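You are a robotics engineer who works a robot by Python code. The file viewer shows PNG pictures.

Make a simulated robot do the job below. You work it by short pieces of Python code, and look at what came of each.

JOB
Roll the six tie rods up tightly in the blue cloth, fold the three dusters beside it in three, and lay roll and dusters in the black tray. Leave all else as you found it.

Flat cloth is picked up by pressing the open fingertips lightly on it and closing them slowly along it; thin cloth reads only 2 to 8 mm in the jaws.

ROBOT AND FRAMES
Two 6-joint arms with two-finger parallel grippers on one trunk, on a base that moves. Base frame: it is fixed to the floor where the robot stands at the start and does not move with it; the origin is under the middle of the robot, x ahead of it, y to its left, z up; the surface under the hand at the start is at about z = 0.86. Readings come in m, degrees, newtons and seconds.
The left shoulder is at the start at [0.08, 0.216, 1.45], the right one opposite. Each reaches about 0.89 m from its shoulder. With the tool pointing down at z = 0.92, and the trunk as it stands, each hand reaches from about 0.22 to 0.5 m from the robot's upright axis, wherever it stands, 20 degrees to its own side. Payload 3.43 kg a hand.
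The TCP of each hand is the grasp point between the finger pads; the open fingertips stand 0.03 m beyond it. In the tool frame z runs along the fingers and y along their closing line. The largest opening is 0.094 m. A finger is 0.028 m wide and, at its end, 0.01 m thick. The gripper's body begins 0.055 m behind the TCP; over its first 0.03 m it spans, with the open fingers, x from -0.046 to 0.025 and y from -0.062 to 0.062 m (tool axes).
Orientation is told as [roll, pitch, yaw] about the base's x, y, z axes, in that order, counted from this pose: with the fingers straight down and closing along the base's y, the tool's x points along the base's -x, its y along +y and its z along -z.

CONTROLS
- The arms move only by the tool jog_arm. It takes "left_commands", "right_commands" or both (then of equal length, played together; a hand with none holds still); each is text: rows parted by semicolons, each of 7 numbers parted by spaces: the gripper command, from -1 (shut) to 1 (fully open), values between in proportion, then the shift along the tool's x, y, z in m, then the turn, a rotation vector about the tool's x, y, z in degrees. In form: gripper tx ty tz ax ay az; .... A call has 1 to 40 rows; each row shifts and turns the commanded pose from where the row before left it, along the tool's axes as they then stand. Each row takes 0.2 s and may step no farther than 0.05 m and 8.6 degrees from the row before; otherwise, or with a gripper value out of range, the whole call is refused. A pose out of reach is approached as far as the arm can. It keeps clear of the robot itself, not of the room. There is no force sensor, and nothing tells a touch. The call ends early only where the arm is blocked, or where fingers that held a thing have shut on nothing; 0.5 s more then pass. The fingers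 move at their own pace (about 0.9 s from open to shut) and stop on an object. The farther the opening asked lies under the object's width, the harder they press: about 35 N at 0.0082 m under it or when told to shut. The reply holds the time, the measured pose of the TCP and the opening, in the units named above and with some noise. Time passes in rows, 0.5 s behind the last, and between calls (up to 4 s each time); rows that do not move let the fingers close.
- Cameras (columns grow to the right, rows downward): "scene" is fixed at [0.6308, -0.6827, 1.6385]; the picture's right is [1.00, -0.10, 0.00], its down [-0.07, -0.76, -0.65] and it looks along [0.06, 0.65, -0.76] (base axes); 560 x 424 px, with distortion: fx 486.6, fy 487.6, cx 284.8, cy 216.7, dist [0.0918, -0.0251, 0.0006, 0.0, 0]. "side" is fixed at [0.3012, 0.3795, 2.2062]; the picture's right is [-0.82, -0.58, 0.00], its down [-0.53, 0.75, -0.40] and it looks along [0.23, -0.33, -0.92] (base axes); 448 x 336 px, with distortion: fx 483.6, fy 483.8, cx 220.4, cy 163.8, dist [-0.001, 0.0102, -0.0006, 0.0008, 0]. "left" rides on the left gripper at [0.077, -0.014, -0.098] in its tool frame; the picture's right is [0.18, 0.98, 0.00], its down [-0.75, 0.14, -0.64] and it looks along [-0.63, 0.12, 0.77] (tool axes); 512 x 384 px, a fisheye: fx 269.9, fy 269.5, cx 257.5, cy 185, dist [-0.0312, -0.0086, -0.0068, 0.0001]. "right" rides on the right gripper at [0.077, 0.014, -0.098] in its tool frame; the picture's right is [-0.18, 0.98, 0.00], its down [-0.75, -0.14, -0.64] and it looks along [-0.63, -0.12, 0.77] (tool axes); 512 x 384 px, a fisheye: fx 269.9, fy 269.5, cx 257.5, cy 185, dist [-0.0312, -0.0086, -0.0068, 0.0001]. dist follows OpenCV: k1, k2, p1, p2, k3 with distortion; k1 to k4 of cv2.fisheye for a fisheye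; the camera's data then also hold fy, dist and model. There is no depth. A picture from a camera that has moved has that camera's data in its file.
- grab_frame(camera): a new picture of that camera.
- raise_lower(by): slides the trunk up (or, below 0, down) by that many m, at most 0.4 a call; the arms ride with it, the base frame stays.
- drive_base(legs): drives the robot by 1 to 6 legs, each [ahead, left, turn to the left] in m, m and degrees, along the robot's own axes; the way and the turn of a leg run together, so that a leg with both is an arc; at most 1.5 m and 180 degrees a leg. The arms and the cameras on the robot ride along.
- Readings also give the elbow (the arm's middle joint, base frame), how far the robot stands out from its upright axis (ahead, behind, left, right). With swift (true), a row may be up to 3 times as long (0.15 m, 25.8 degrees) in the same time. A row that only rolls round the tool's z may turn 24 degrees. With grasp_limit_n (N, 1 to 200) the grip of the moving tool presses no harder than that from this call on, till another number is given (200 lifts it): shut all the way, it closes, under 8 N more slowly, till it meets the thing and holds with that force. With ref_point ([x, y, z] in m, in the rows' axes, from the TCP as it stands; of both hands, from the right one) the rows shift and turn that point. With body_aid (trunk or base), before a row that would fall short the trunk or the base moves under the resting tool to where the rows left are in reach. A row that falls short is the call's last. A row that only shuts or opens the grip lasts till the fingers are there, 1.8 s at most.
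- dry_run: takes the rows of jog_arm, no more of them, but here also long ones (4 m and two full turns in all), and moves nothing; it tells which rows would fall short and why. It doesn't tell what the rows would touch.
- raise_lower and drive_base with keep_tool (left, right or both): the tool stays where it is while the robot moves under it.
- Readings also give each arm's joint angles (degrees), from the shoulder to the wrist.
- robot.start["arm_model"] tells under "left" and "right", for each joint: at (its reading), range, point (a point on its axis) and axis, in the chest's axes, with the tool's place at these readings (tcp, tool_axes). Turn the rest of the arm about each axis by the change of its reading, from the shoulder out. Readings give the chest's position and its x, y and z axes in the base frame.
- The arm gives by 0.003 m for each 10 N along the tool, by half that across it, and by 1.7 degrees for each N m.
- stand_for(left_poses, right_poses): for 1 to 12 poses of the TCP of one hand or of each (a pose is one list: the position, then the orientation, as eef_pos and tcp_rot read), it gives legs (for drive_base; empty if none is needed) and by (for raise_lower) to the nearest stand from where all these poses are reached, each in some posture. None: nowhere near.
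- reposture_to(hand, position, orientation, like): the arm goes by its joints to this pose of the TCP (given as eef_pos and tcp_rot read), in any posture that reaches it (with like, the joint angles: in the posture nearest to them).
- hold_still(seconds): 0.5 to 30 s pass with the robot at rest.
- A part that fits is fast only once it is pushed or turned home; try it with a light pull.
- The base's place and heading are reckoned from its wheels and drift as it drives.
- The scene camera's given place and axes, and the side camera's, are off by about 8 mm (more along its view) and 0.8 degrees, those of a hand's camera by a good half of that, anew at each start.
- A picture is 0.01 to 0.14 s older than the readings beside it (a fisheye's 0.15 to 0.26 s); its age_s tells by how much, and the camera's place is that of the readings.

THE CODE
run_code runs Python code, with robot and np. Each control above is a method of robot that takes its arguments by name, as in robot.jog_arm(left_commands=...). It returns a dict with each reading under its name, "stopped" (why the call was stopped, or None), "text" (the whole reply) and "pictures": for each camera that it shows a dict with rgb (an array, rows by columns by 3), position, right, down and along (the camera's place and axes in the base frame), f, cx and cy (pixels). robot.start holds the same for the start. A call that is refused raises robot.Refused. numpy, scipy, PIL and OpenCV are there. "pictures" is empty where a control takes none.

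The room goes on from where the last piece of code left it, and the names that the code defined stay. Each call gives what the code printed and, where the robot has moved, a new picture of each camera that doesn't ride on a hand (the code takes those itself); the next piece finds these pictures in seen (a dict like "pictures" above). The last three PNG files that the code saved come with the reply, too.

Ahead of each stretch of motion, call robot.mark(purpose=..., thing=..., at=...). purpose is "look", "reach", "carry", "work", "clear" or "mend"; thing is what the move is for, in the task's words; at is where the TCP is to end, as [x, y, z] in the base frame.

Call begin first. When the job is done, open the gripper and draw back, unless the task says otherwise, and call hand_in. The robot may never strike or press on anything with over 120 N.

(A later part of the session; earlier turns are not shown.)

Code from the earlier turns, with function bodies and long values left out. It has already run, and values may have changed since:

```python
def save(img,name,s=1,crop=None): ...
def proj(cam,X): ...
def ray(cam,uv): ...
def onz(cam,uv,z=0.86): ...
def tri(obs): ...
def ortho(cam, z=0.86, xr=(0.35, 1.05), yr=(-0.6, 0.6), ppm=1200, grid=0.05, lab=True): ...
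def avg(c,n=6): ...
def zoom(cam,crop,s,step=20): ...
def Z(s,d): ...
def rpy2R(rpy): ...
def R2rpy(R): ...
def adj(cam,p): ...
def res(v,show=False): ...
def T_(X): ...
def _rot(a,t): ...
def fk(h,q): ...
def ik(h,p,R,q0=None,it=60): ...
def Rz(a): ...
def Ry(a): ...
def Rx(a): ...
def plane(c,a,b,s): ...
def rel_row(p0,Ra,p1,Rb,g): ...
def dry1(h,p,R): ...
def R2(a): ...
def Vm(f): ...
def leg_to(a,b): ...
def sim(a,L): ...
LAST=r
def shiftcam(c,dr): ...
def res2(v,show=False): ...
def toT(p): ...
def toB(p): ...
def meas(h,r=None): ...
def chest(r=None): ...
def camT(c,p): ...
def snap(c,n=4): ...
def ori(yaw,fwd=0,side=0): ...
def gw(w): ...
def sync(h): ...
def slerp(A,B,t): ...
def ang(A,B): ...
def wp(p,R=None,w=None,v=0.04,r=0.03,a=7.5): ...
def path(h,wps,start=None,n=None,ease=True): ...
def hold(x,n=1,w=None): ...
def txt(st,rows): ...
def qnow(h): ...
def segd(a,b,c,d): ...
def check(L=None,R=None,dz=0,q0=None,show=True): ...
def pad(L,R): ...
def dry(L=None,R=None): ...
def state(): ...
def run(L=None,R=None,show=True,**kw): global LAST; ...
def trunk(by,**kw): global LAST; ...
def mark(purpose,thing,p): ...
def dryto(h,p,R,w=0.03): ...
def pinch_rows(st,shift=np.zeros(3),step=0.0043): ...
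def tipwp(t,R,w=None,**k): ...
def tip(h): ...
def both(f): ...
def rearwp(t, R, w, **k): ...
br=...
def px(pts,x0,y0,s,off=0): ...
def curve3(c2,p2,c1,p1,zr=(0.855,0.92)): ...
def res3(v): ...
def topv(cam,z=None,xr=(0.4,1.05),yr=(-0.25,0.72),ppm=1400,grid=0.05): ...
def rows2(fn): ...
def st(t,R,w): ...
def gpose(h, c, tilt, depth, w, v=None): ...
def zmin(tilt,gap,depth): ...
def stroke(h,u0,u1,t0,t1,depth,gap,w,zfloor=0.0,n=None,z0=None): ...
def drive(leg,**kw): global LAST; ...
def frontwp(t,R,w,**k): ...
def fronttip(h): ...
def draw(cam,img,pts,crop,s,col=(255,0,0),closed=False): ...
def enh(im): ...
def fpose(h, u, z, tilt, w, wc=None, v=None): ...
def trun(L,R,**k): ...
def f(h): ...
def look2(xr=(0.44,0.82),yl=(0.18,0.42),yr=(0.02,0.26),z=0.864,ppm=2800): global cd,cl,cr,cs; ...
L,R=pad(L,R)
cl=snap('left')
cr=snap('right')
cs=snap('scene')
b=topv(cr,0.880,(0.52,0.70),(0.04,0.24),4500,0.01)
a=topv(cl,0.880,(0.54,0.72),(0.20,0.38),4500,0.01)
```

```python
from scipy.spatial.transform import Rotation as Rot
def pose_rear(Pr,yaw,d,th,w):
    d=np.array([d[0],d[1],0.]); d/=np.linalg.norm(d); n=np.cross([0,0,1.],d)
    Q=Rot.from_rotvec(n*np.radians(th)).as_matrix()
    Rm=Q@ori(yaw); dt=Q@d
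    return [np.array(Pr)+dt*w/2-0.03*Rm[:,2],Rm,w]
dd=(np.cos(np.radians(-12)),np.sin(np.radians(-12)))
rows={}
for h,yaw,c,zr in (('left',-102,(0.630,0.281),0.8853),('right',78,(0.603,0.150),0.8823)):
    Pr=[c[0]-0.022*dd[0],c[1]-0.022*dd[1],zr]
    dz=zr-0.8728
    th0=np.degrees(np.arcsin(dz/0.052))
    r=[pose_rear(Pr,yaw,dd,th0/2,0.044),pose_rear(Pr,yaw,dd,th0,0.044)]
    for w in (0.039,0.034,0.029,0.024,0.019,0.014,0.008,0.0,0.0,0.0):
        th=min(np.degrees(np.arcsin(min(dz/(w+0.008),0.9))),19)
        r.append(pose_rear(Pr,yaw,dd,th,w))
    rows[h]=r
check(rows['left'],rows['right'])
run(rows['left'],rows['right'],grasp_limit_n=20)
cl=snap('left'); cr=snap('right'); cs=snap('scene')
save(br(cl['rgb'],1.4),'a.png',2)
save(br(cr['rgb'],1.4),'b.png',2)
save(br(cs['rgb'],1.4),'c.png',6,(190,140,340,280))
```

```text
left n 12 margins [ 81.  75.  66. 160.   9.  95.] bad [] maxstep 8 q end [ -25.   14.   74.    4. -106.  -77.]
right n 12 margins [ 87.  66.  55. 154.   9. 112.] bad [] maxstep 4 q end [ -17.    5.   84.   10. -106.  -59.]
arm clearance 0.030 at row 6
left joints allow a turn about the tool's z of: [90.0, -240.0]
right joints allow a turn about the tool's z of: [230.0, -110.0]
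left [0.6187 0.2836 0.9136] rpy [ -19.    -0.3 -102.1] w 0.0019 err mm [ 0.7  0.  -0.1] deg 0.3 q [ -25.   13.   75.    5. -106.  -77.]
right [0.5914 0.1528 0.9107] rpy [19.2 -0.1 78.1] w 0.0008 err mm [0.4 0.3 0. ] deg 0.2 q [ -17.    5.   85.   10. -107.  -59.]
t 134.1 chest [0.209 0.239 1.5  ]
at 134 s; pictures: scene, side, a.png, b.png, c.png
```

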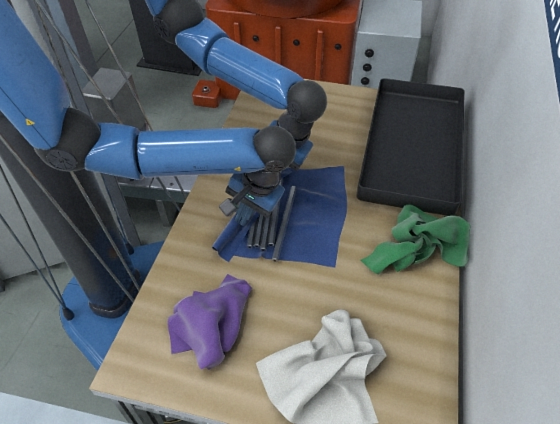

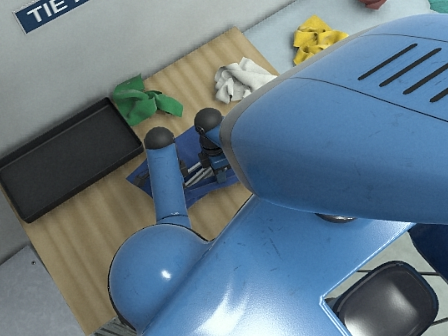

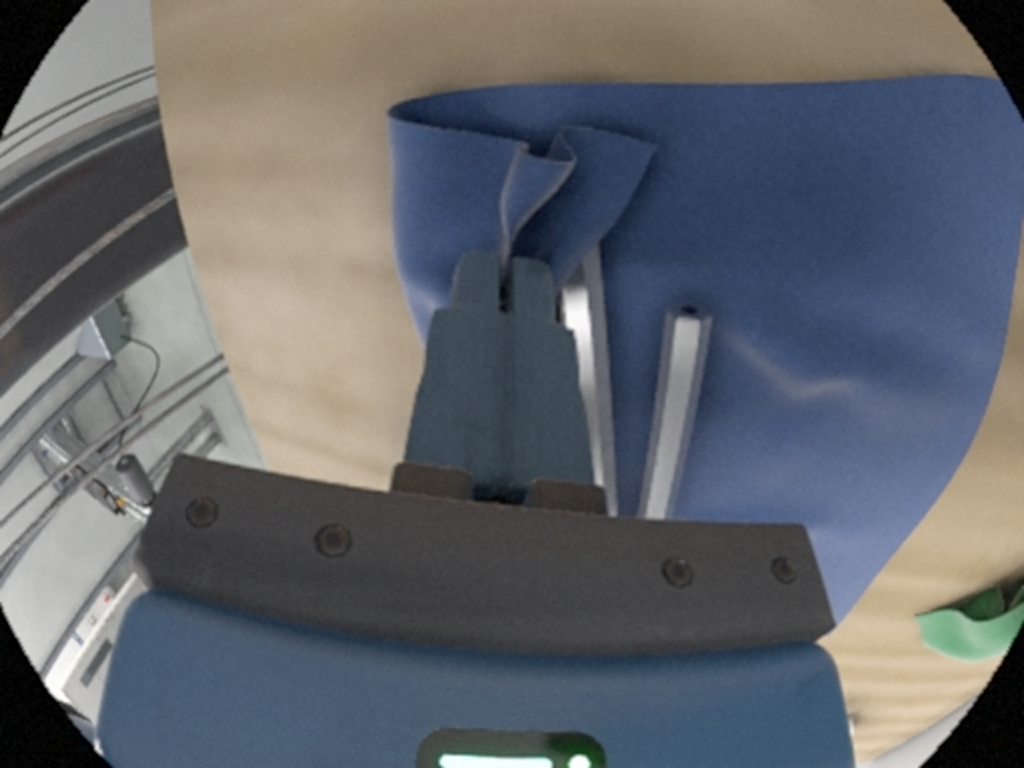

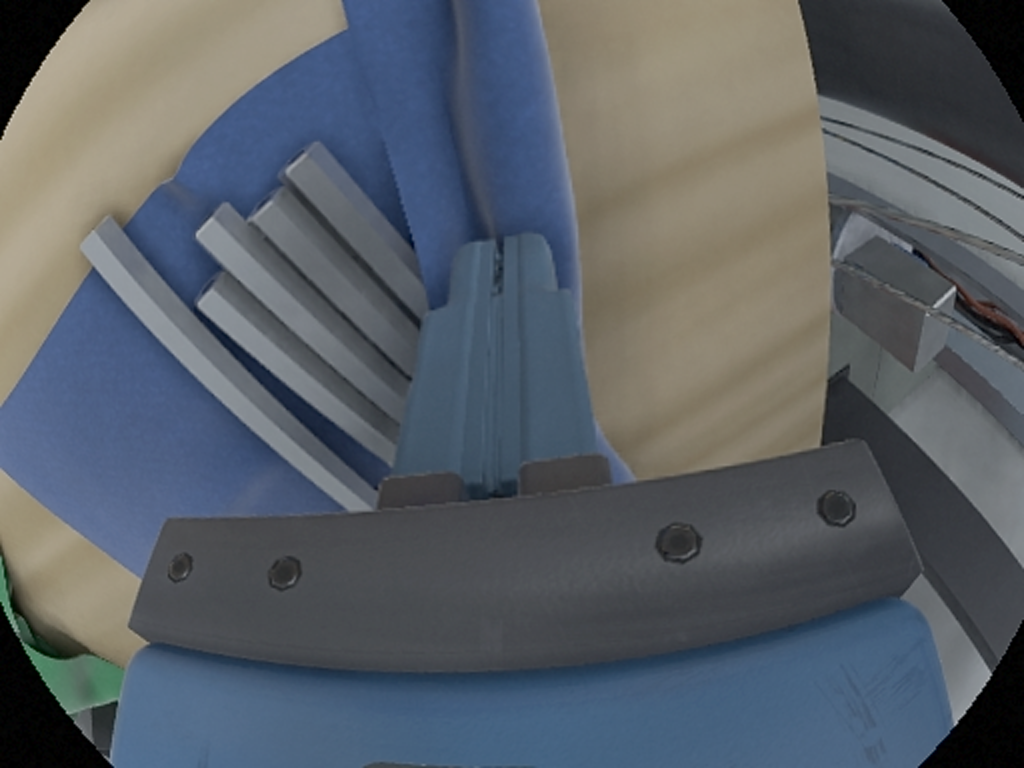

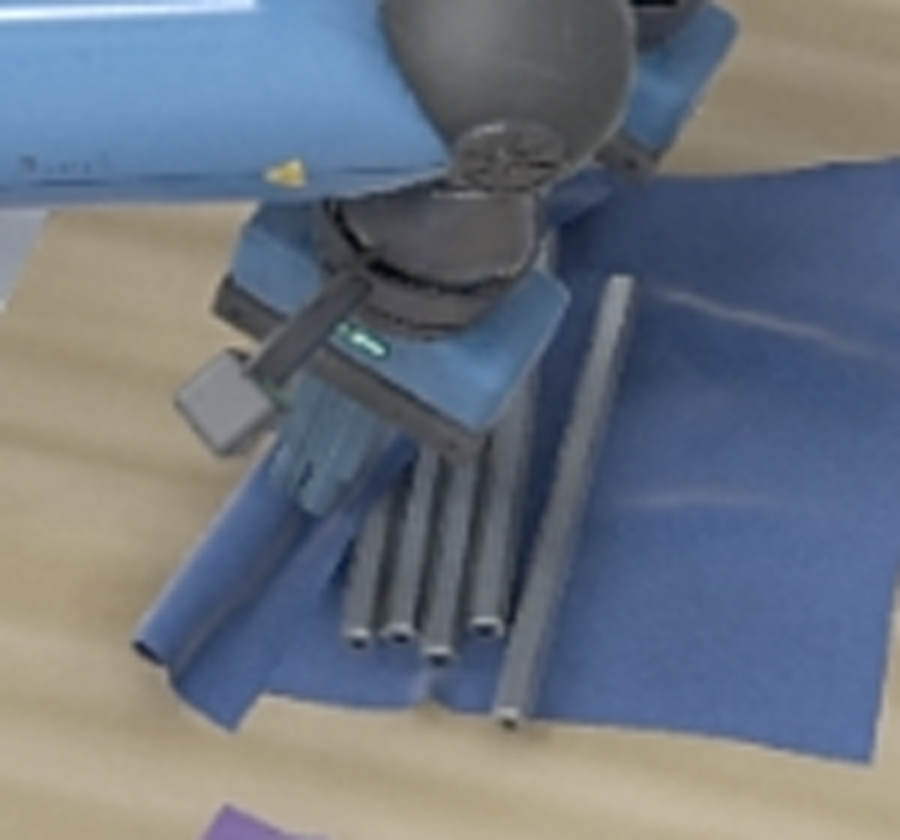

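```python
L=path('left',[tipwp([0.598,0.288,0.912],ori(-99,-14),0.0,v=0.02),tipwp([0.535,0.298,0.905],ori(-92,0),0.0,v=0.022)],n=7)
R=path('right',[tipwp([0.575,0.155,0.912],ori(81,-14),0.0,v=0.02),tipwp([0.525,0.161,0.905],ori(88,0),0.0,v=0.022)],n=7)
check(L,R)
mark('mend','blue cloth flap',[0.485,0.302,0.896])
trun(L,R)
cl=snap('left'); cr=snap('right'); cs=snap('scene')
save(br(cl['rgb'],1.4),'a.png',2)
save(br(cr['rgb'],1.4),'b.png',2)
save(br(cs['rgb'],1.4),'c.png',5,(170,130,360,290))
```

```text
left n 7 margins [ 74.  56.  39. 158.   7.  96.] bad [] maxstep 7 q end [-33. -10. 108.   0. -97. -60.]
right n 7 margins [ 77.  53.  37. 155.   6. 113.] bad [] maxstep 5 q end [-30. -13. 110.   0. -97. -58.]
arm clearance 0.031 at row 0
left joints allow a turn about the tool's z of: [110.0, -230.0]
right joints allow a turn about the tool's z of: [230.0, -110.0]
left [0.536  0.2983 0.9349] rpy [ -0.2  -0.2 -92.1] w 0.0019 err mm [ 1.   0.3 -0.1] deg 0.3 q [-32. -10. 108.   0. -97. -60.]
right [0.5249 0.1606 0.9353] rpy [ 0.1  0.1 88.1] w 0.0008 err mm [-0.1 -0.4  0.3] deg 0.2 q [-30. -13. 110.  -0. -97. -58.]
t 136.0 chest [0.21  0.238 1.5  ]
at 136 s; pictures: scene, side, a.png, b.png, c.png
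```

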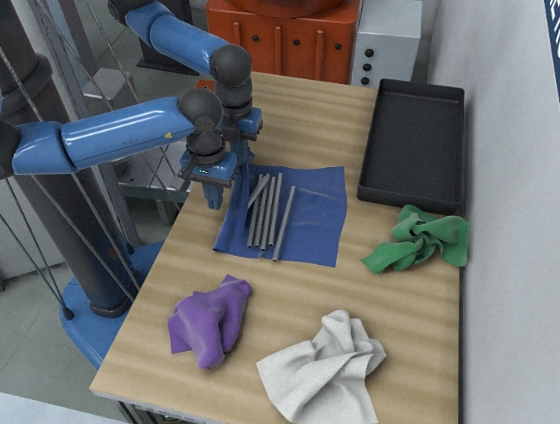

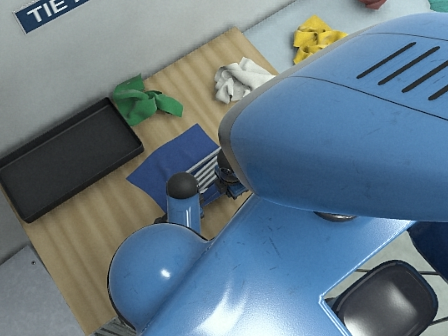

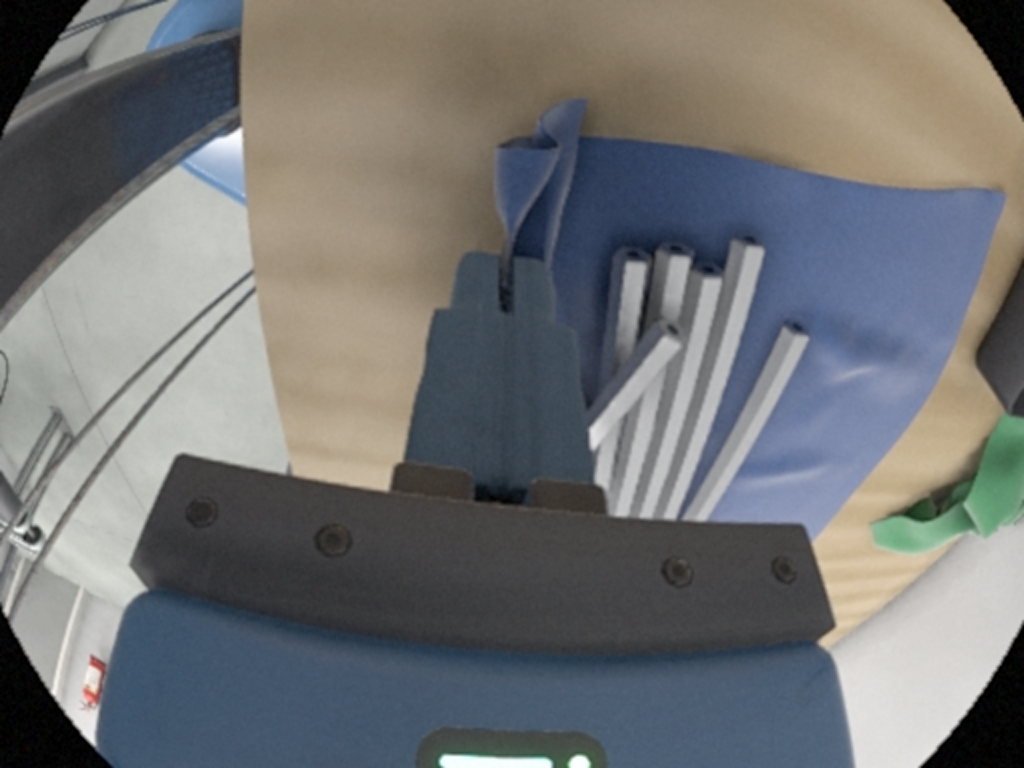

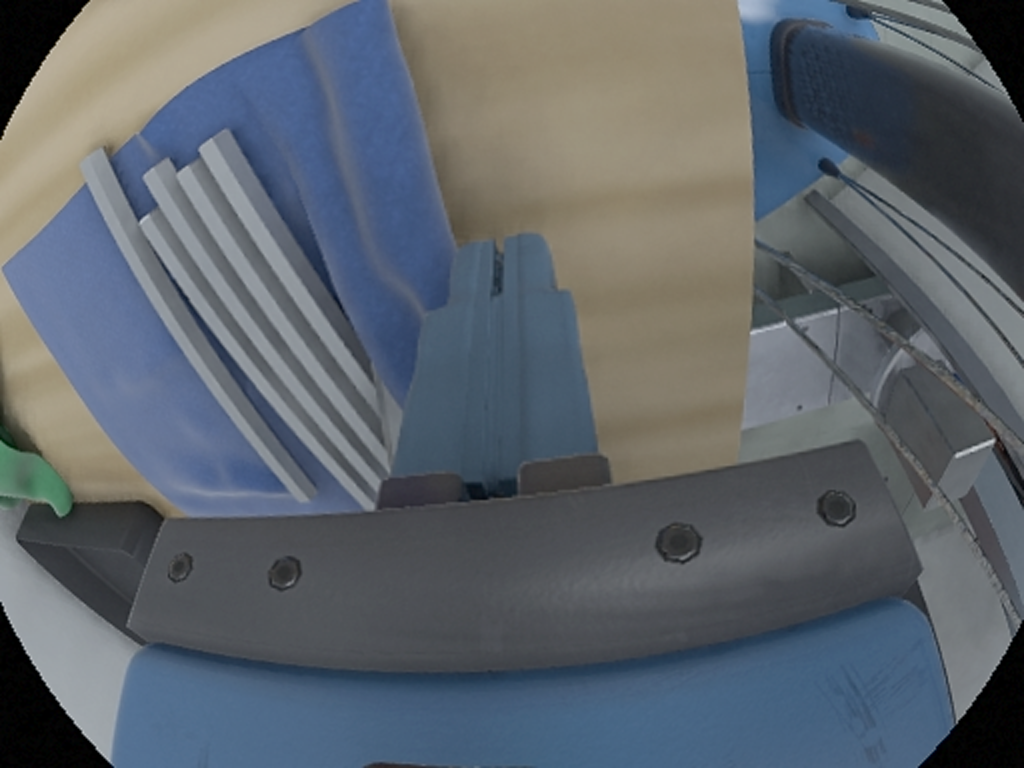

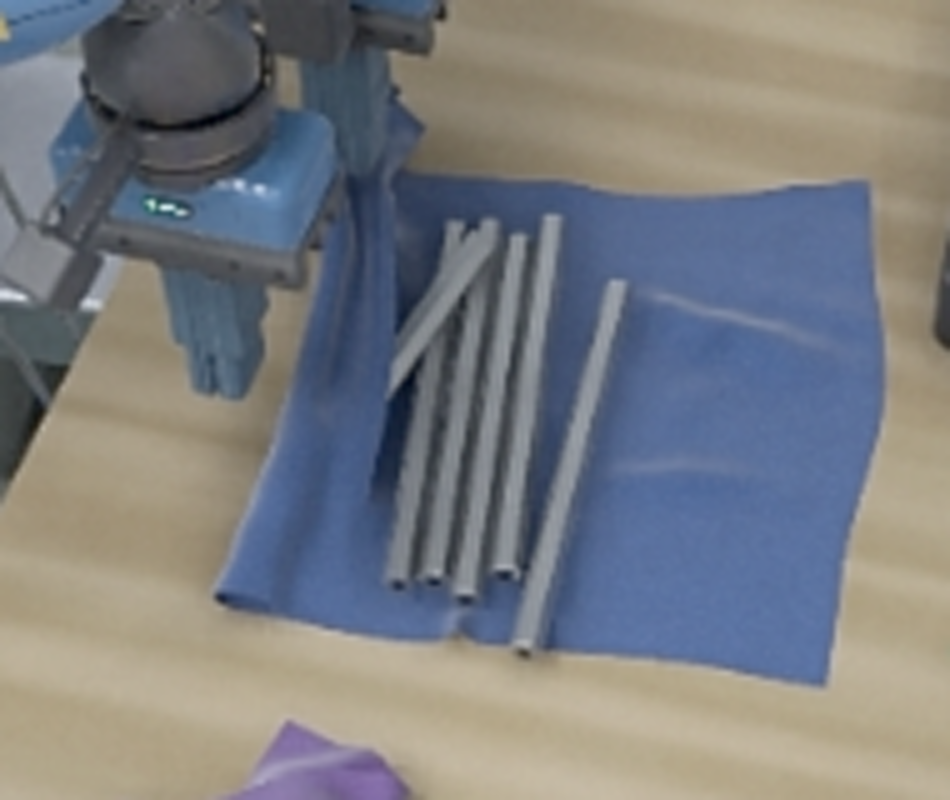

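```python
L=path('left',[tipwp([0.535,0.298,0.906],ori(-92,0),0.0,v=0.02),tipwp([0.478,0.306,0.892],ori(-90,5),0.0,v=0.016)],n=6)
R=path('right',[tipwp([0.535,0.150,0.935],ori(88,0),0.0,v=0.03),tipwp([0.575,0.135,0.94],ori(88,0),0.03,v=0.025)],n=4)
L,R=pad(L,R)
check(L,R)
trun(L,R)
cl=snap('left'); cr=snap('right'); cs=snap('scene')
save(br(cl['rgb'],1.4),'a.png',2)
save(br(cr['rgb'],1.4),'b.png',2)
save(br(cs['rgb'],1.4),'c.png',5,(170,130,360,290))
```

```text
left n 6 margins [ 66.  45.  33. 161.  18. 113.] bad [] maxstep 3 q end [-41. -21. 114.  -3. -89. -49.]
right n 6 margins [ 78.  53.  33. 164.  11. 105.] bad [] maxstep 3 q end [ -21.   -8.  111.    0. -104.  -67.]
arm clearance 0.039 at row 0
left joints allow a turn about the tool's z of: [120.0, -220.0]
right joints allow a turn about the tool's z of: [230.0, -100.0]
left [0.4762 0.3061 0.9213] rpy [  5.   0. -90.] w 0.0019 err mm [ 0.8  0.1 -0.6] deg 0.0 q [-41. -21. 113.  -3. -89. -49.]
right [0.575  0.1353 0.9699] rpy [ 0.   0.3 88.1] w 0.0296 err mm [ 0.   0.3 -0.1] deg 0.3 q [ -22.   -7.  111.   -0. -104.  -66.]
t 137.7 chest [0.209 0.239 1.5  ]
at 138 s; pictures: scene, side, a.png, b.png, c.png
```

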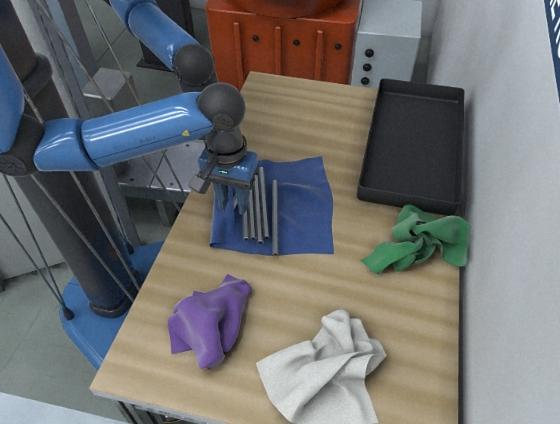

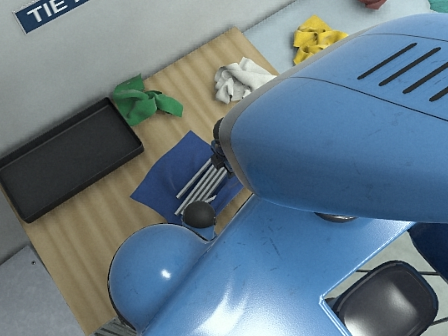

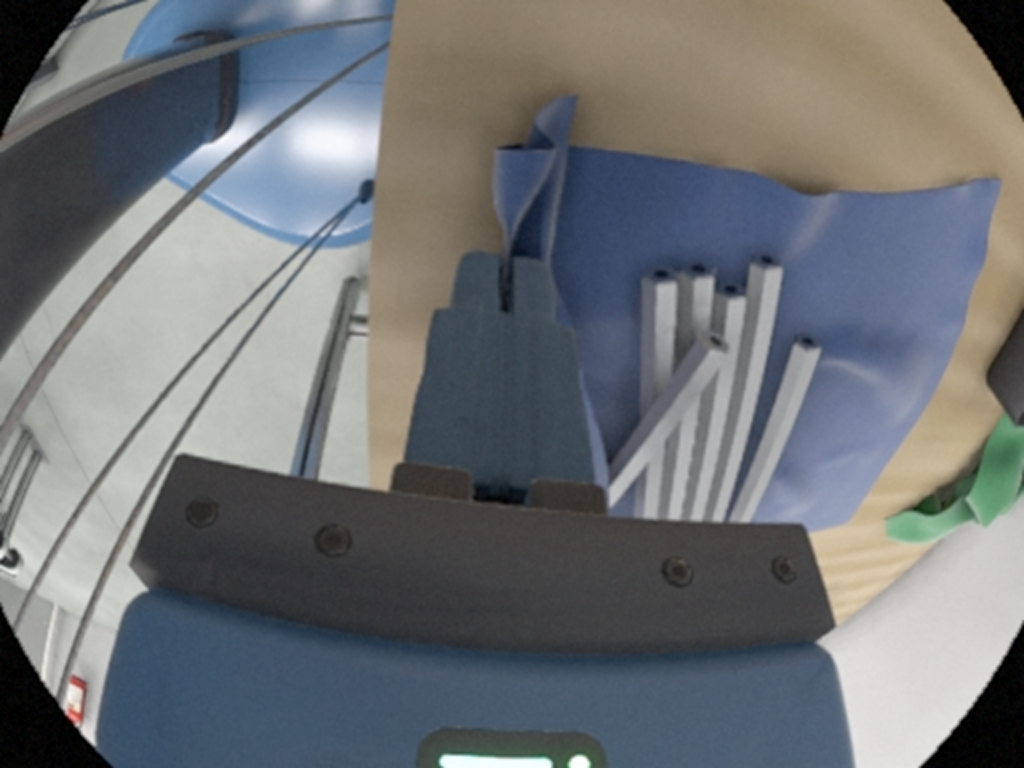

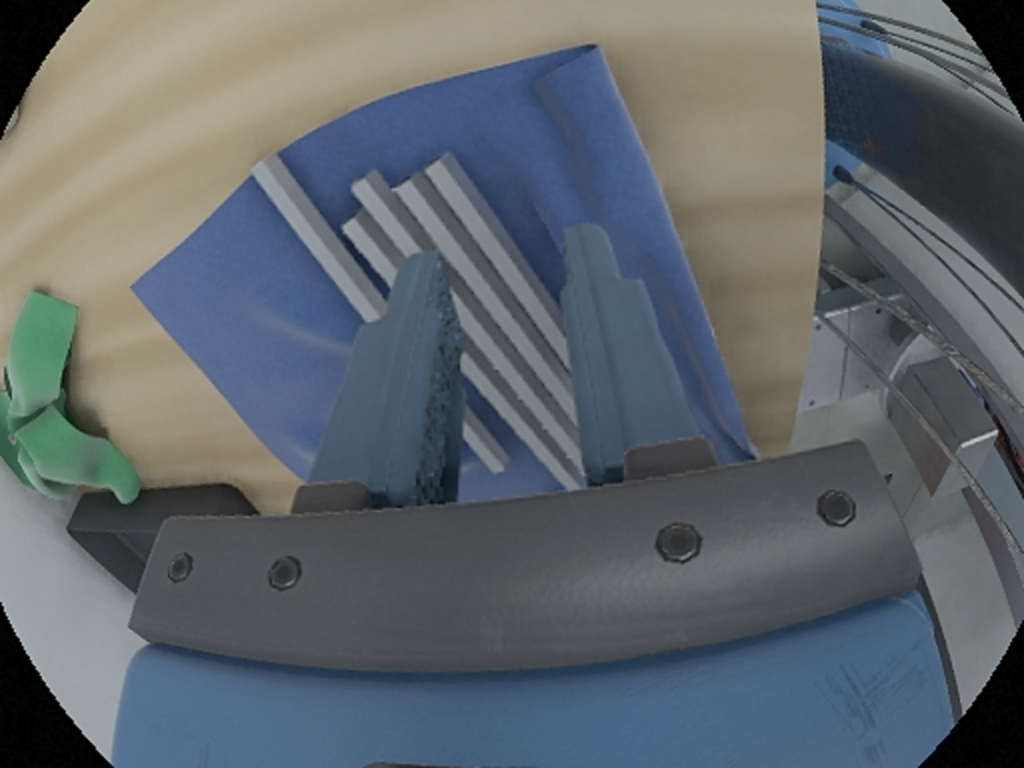

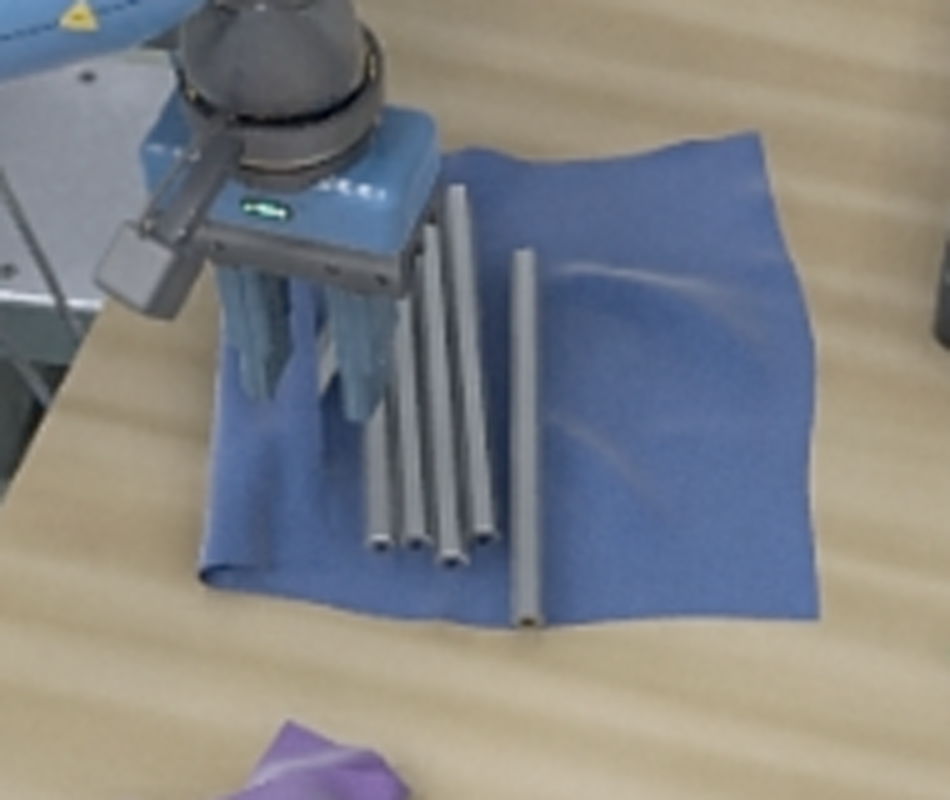

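```python
cd=snap('side',6)
a=topv(cl,0.867,(0.44,0.80),(0.16,0.44),2800,0.02); save(br(a,1.4),'a.png')
b=topv(cr,0.867,(0.44,0.80),(0.06,0.36),2800,0.02); save(br(b,1.4),'b.png')
c=topv(cd,0.867,(0.44,0.80),(0.06,0.44),2600,0.02); save(br(c,1.4),'c.png')
```

```text
at 138 s; pictures: a.png, b.png, c.png
```

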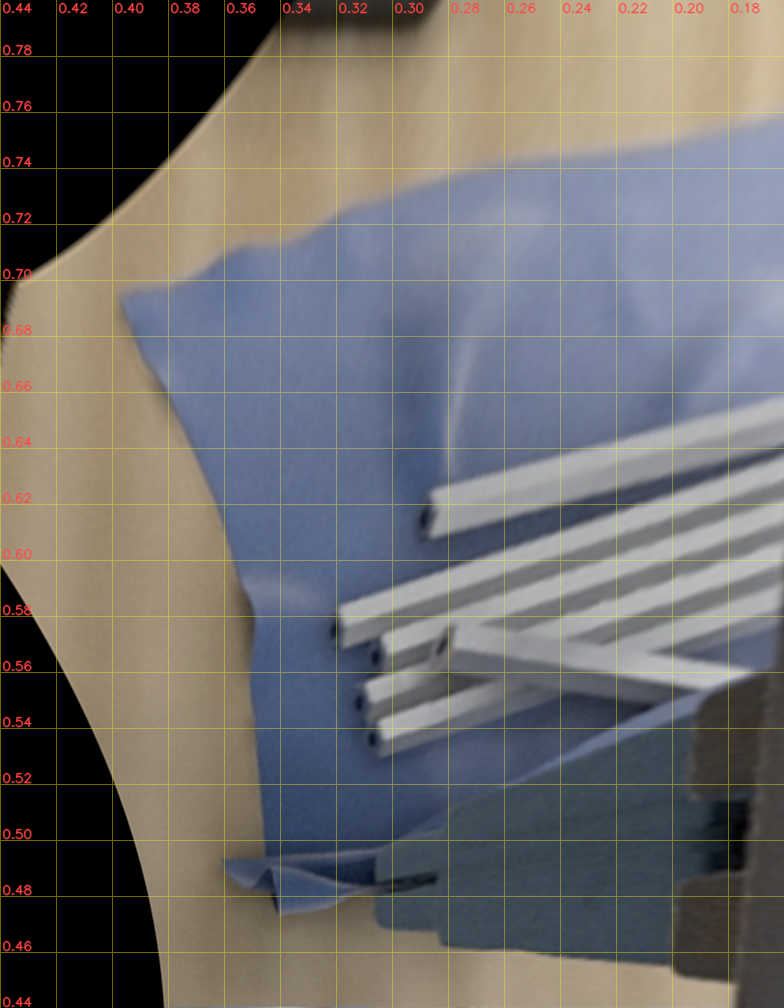

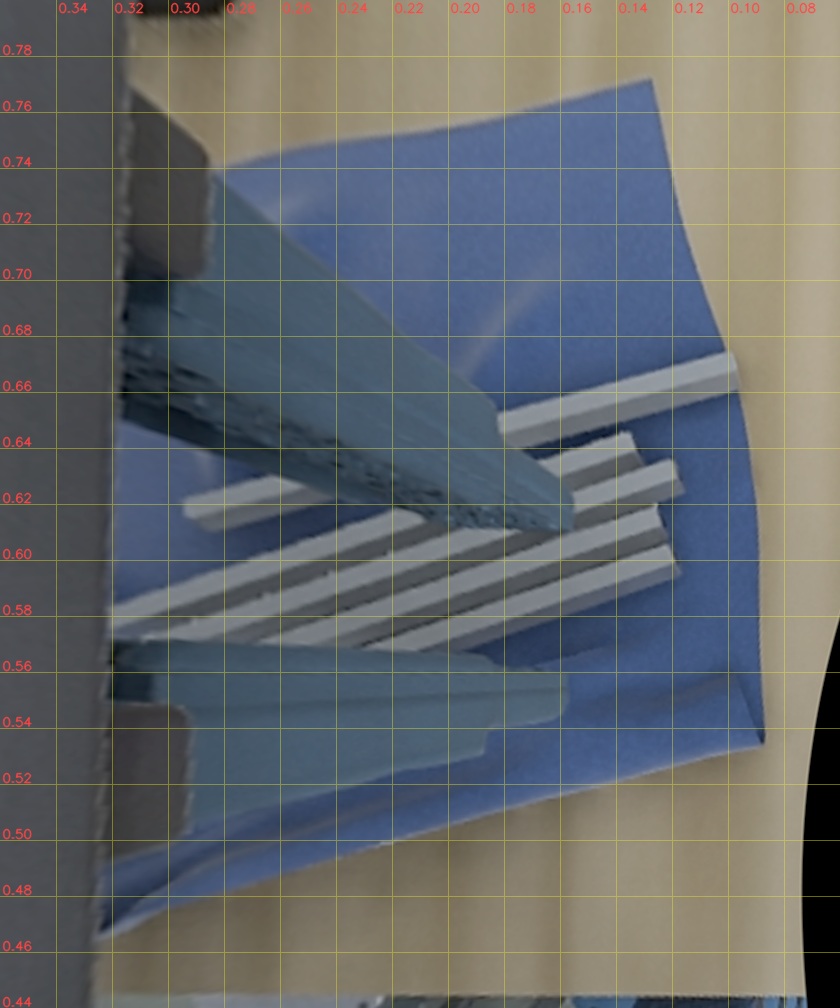

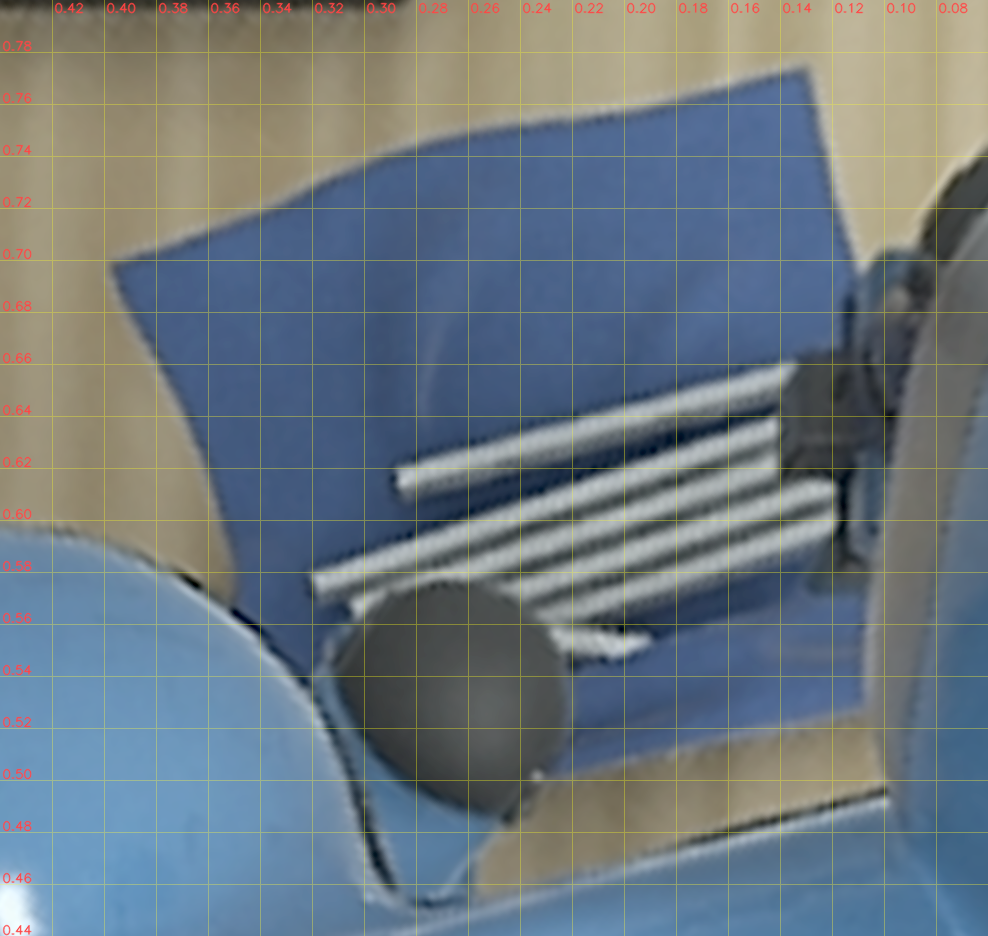

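```python
cl_prev=cl
L=path('left',[tipwp([0.471,0.305,0.871],ori(-88,5),0.0,v=0.012)])
L+=hold(L[-1],1,0.016)+hold(L[-1],1,0.026)+hold(L[-1],1,0.026)
L+=path('left',[tipwp([0.473,0.305,0.905],ori(-90,3),0.028,v=0.02),tipwp([0.555,0.255,0.925],ori(-97,0),0.028,v=0.03)],start=L[-1])
R=path('right',[tipwp([0.605,0.075,0.945],ori(100,0),0.03,v=0.02)])
L,R=pad(L,R)
check(L,R)
mark('mend','tie rod',[0.555,0.24,0.908])
trun(L,R,grasp_limit_n=40)
cl=snap('left'); cr=snap('right'); cs=snap('scene'); cd=snap('side')
save(br(cl['rgb'],1.4),'a.png',2)
save(br(cr['rgb'],1.4),'b.png',2)
save(br(cs['rgb'],1.4),'c.png',5,(170,130,360,290))
```

```text
left n 11 margins [ 64.  45.  32. 161.  14. 112.] bad [] maxstep 5 q end [ -37.   -4.  105.    0. -101.  -60.]
right n 11 margins [ 87.  59.  36. 164.  10.  81.] bad [] maxstep 6 q end [  -9.   -5.  110.    0. -105.  -91.]
arm clearance 0.079 at row 10
left joints allow a turn about the tool's z of: [110.0, -230.0]
right joints allow a turn about the tool's z of: [260.0, -80.0]
left [0.5557 0.2555 0.955 ] rpy [ -0.3  -0.1 -97. ] w 0.0258 err mm [ 0.7  0.5 -0. ] deg 0.3 q [ -37.   -4.  105.    0. -101.  -60.]
right [0.605  0.0757 0.975 ] rpy [ -0.2   0.2 100.1] w 0.0296 err mm [0.  0.7 0. ] deg 0.3 q [ -10.   -6.  110.   -0. -104.  -90.]
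t 140.8 chest [0.21  0.239 1.5  ]
at 141 s; pictures: scene, side, a.png, b.png, c.png
```

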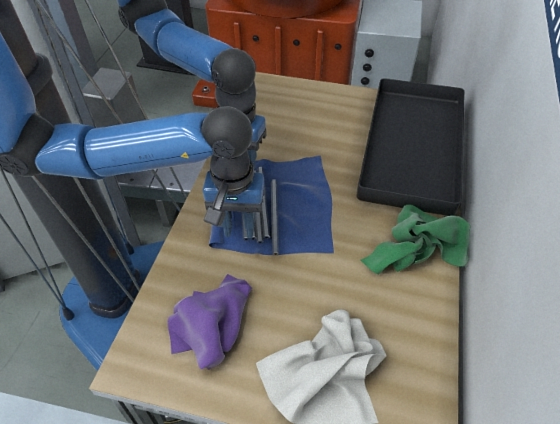

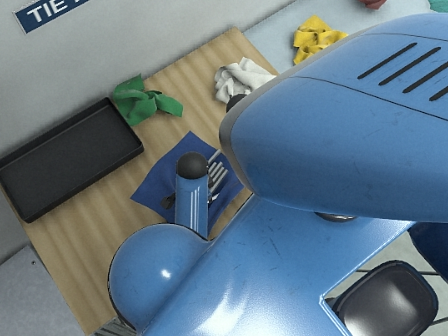

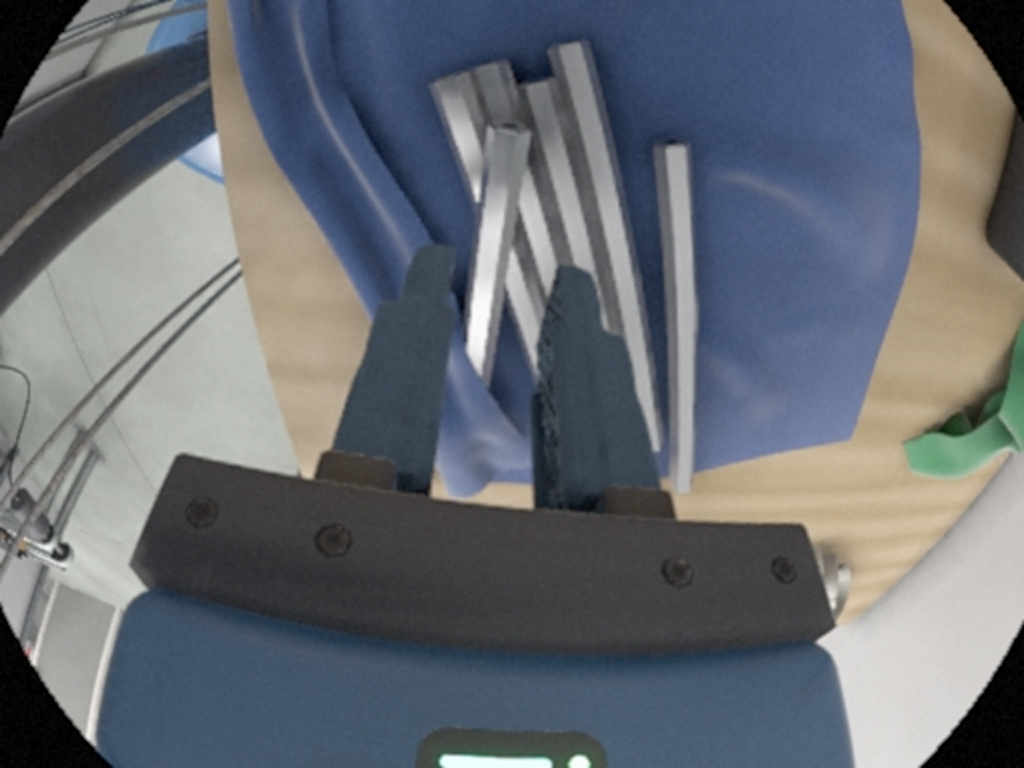

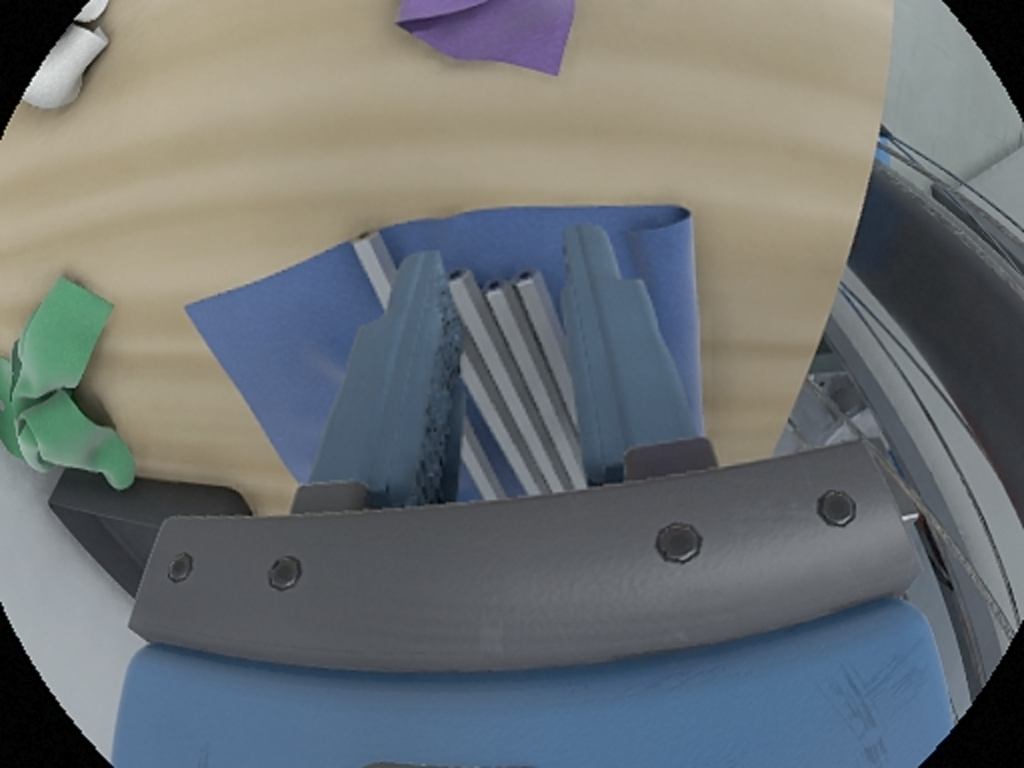

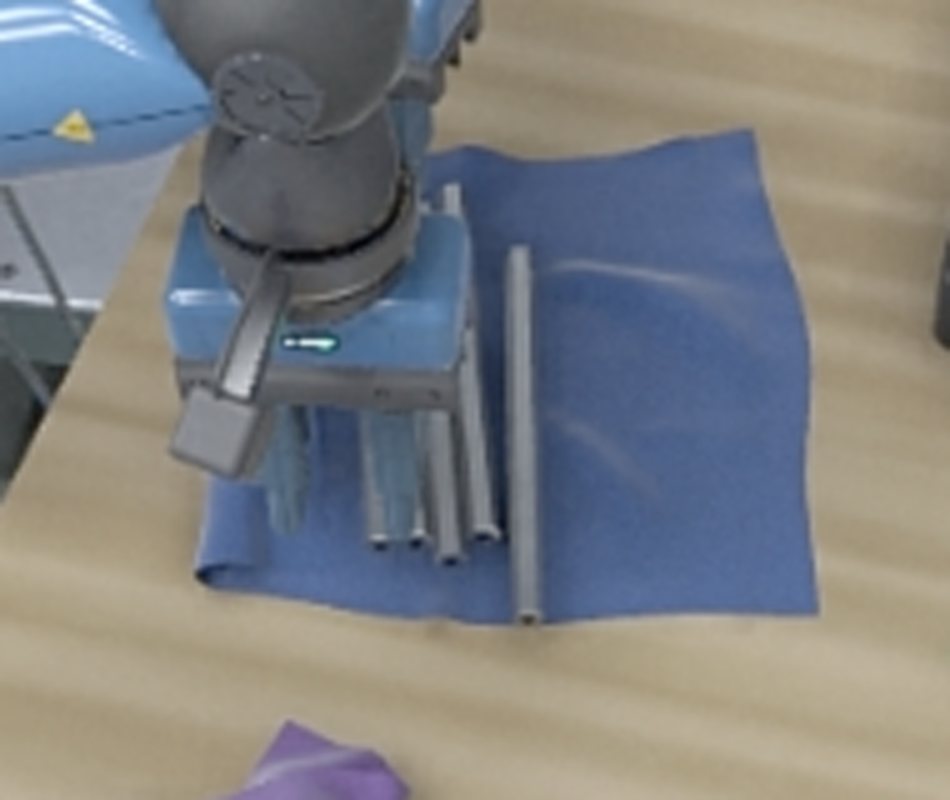

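```python
print(tri([(cl_prev,(359,171.5)),(cl,(254.5,63))]))
save(zoom(cl,(200,10,360,250),4),'a.png')
save(zoom(cl_prev,(290,120,420,260),7),'b.png')
save(br(topv(cl,0.884,(0.48,0.68),(0.10,0.34),4000,0.01),1.3),'c.png')
```

```text
(array([0.55605456, 0.29451487, 0.88686229]), [0.0006825122876635323, 0.0006825122876634714])
at 141 s; pictures: a.png, b.png, c.png
```

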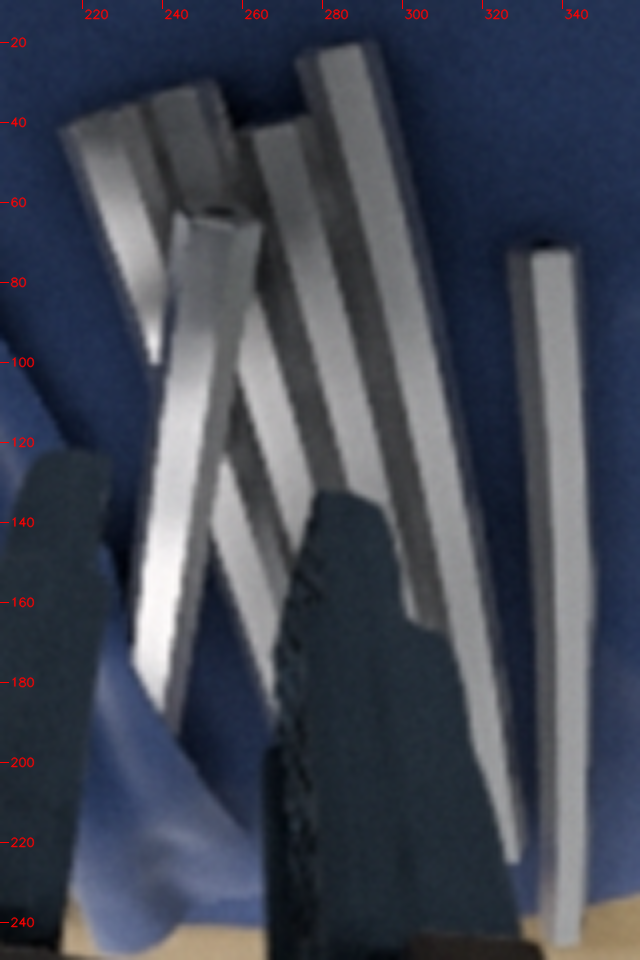

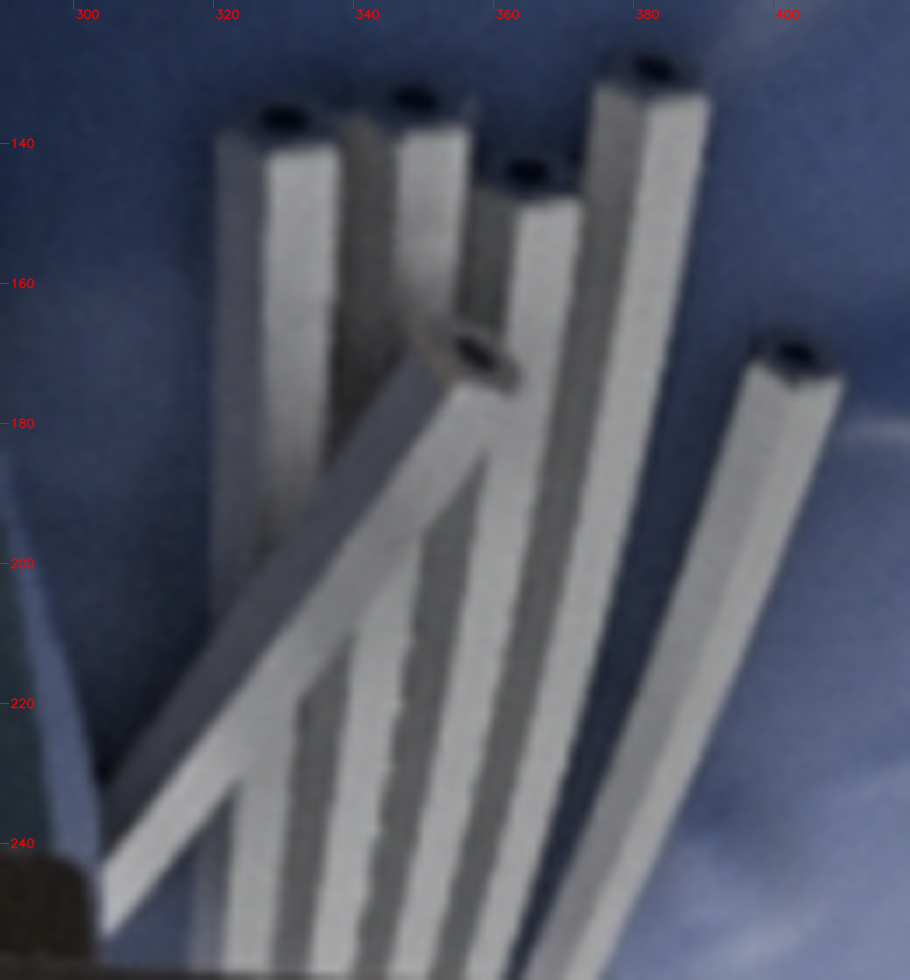

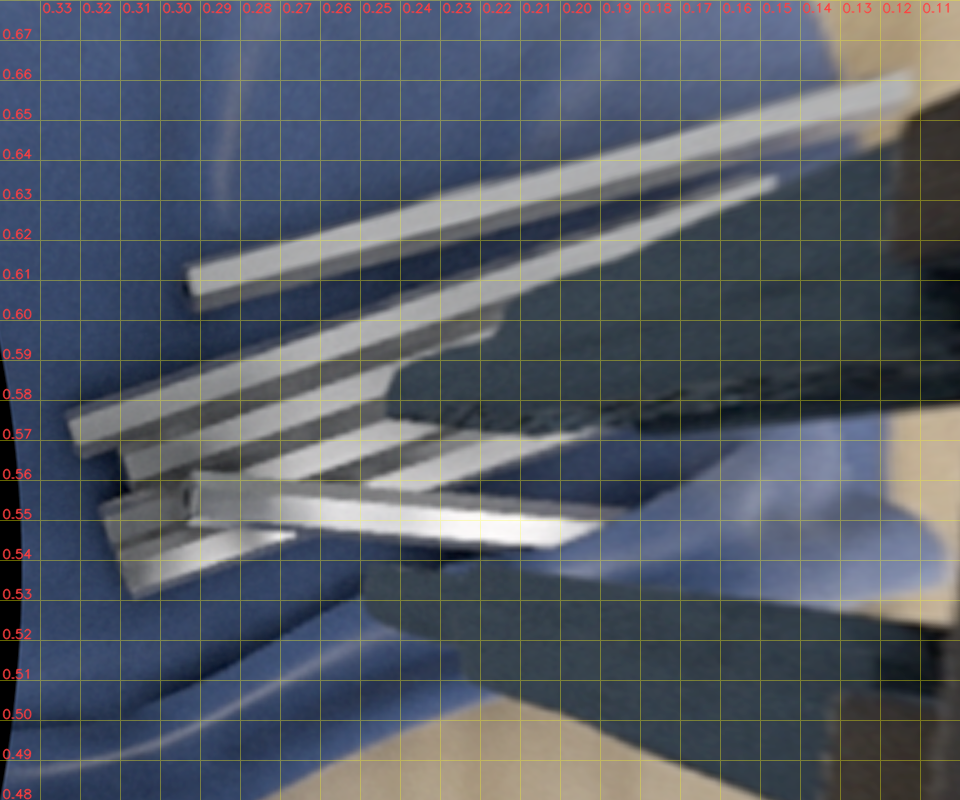

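```python
def Rax(a,h):
    a=np.array(a,float); a/=np.linalg.norm(a)
    x=a if h=='left' else -a
    y=np.cross([0,0,-1.],x); y/=np.linalg.norm(y)
    return np.column_stack([x,y,np.cross(x,y)])
print(np.round(Rax([0,1,0],'left')-ori(-90),3), np.round(Rax([0,1,0],'right')-ori(90),3))
a6=np.array([0.082,0.9925,0.094]); a6/=np.linalg.norm(a6)
c6=np.array([0.556,0.2945,0.8865])-0.042*a6
R6=Rax(a6,'left'); p6=c6-R6[:,2]*0.0255
L=path('left',[wp(p6+[0,0,0.014],R6,0.023,v=0.025),wp(p6,R6,0.023,v=0.01)])
check(L,None)
mark('mend','tie rod',p6)
run(L,None)
cl=snap('left'); save(br(cl['rgb'],1.3),'a.png',3,(130,40,390,280))
```

```text
[[ 0.  0.  0.]
 [ 0. -0.  0.]
 [ 0.  0.  0.]] [[ 0.  0.  0.]
 [ 0. -0.  0.]
 [-0.  0.  0.]]
left n 4 margins [ 66.  63.  45. 160.  15. 114.] bad [] maxstep 5 q end [-41.  -2.  94.  -4. -95. -55.]
right n 4 margins [ 98.  61.  37. 164.  10.  81.] bad [] maxstep 0 q end [  -9.   -5.  110.    0. -105.  -91.]
arm clearance 0.068 at row 1
left joints allow a turn about the tool's z of: [110.0, -220.0]
left [0.5533 0.2505 0.9081] rpy [  0.    5.3 -94.8] w 0.0228 err mm [0.9 0.1 0.2] deg 0.1 q [-40.  -2.  94.  -4. -96. -55.]
right [0.6052 0.0756 0.9748] rpy [ -0.2   0.2 100.1] w 0.0296 err mm [ 0.2  0.6 -0.2] deg 0.3 q [ -10.   -6.  110.   -0. -104.  -91.]
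t 142.1 chest [0.21  0.239 1.5  ]
at 142 s; pictures: scene, side, a.png
```

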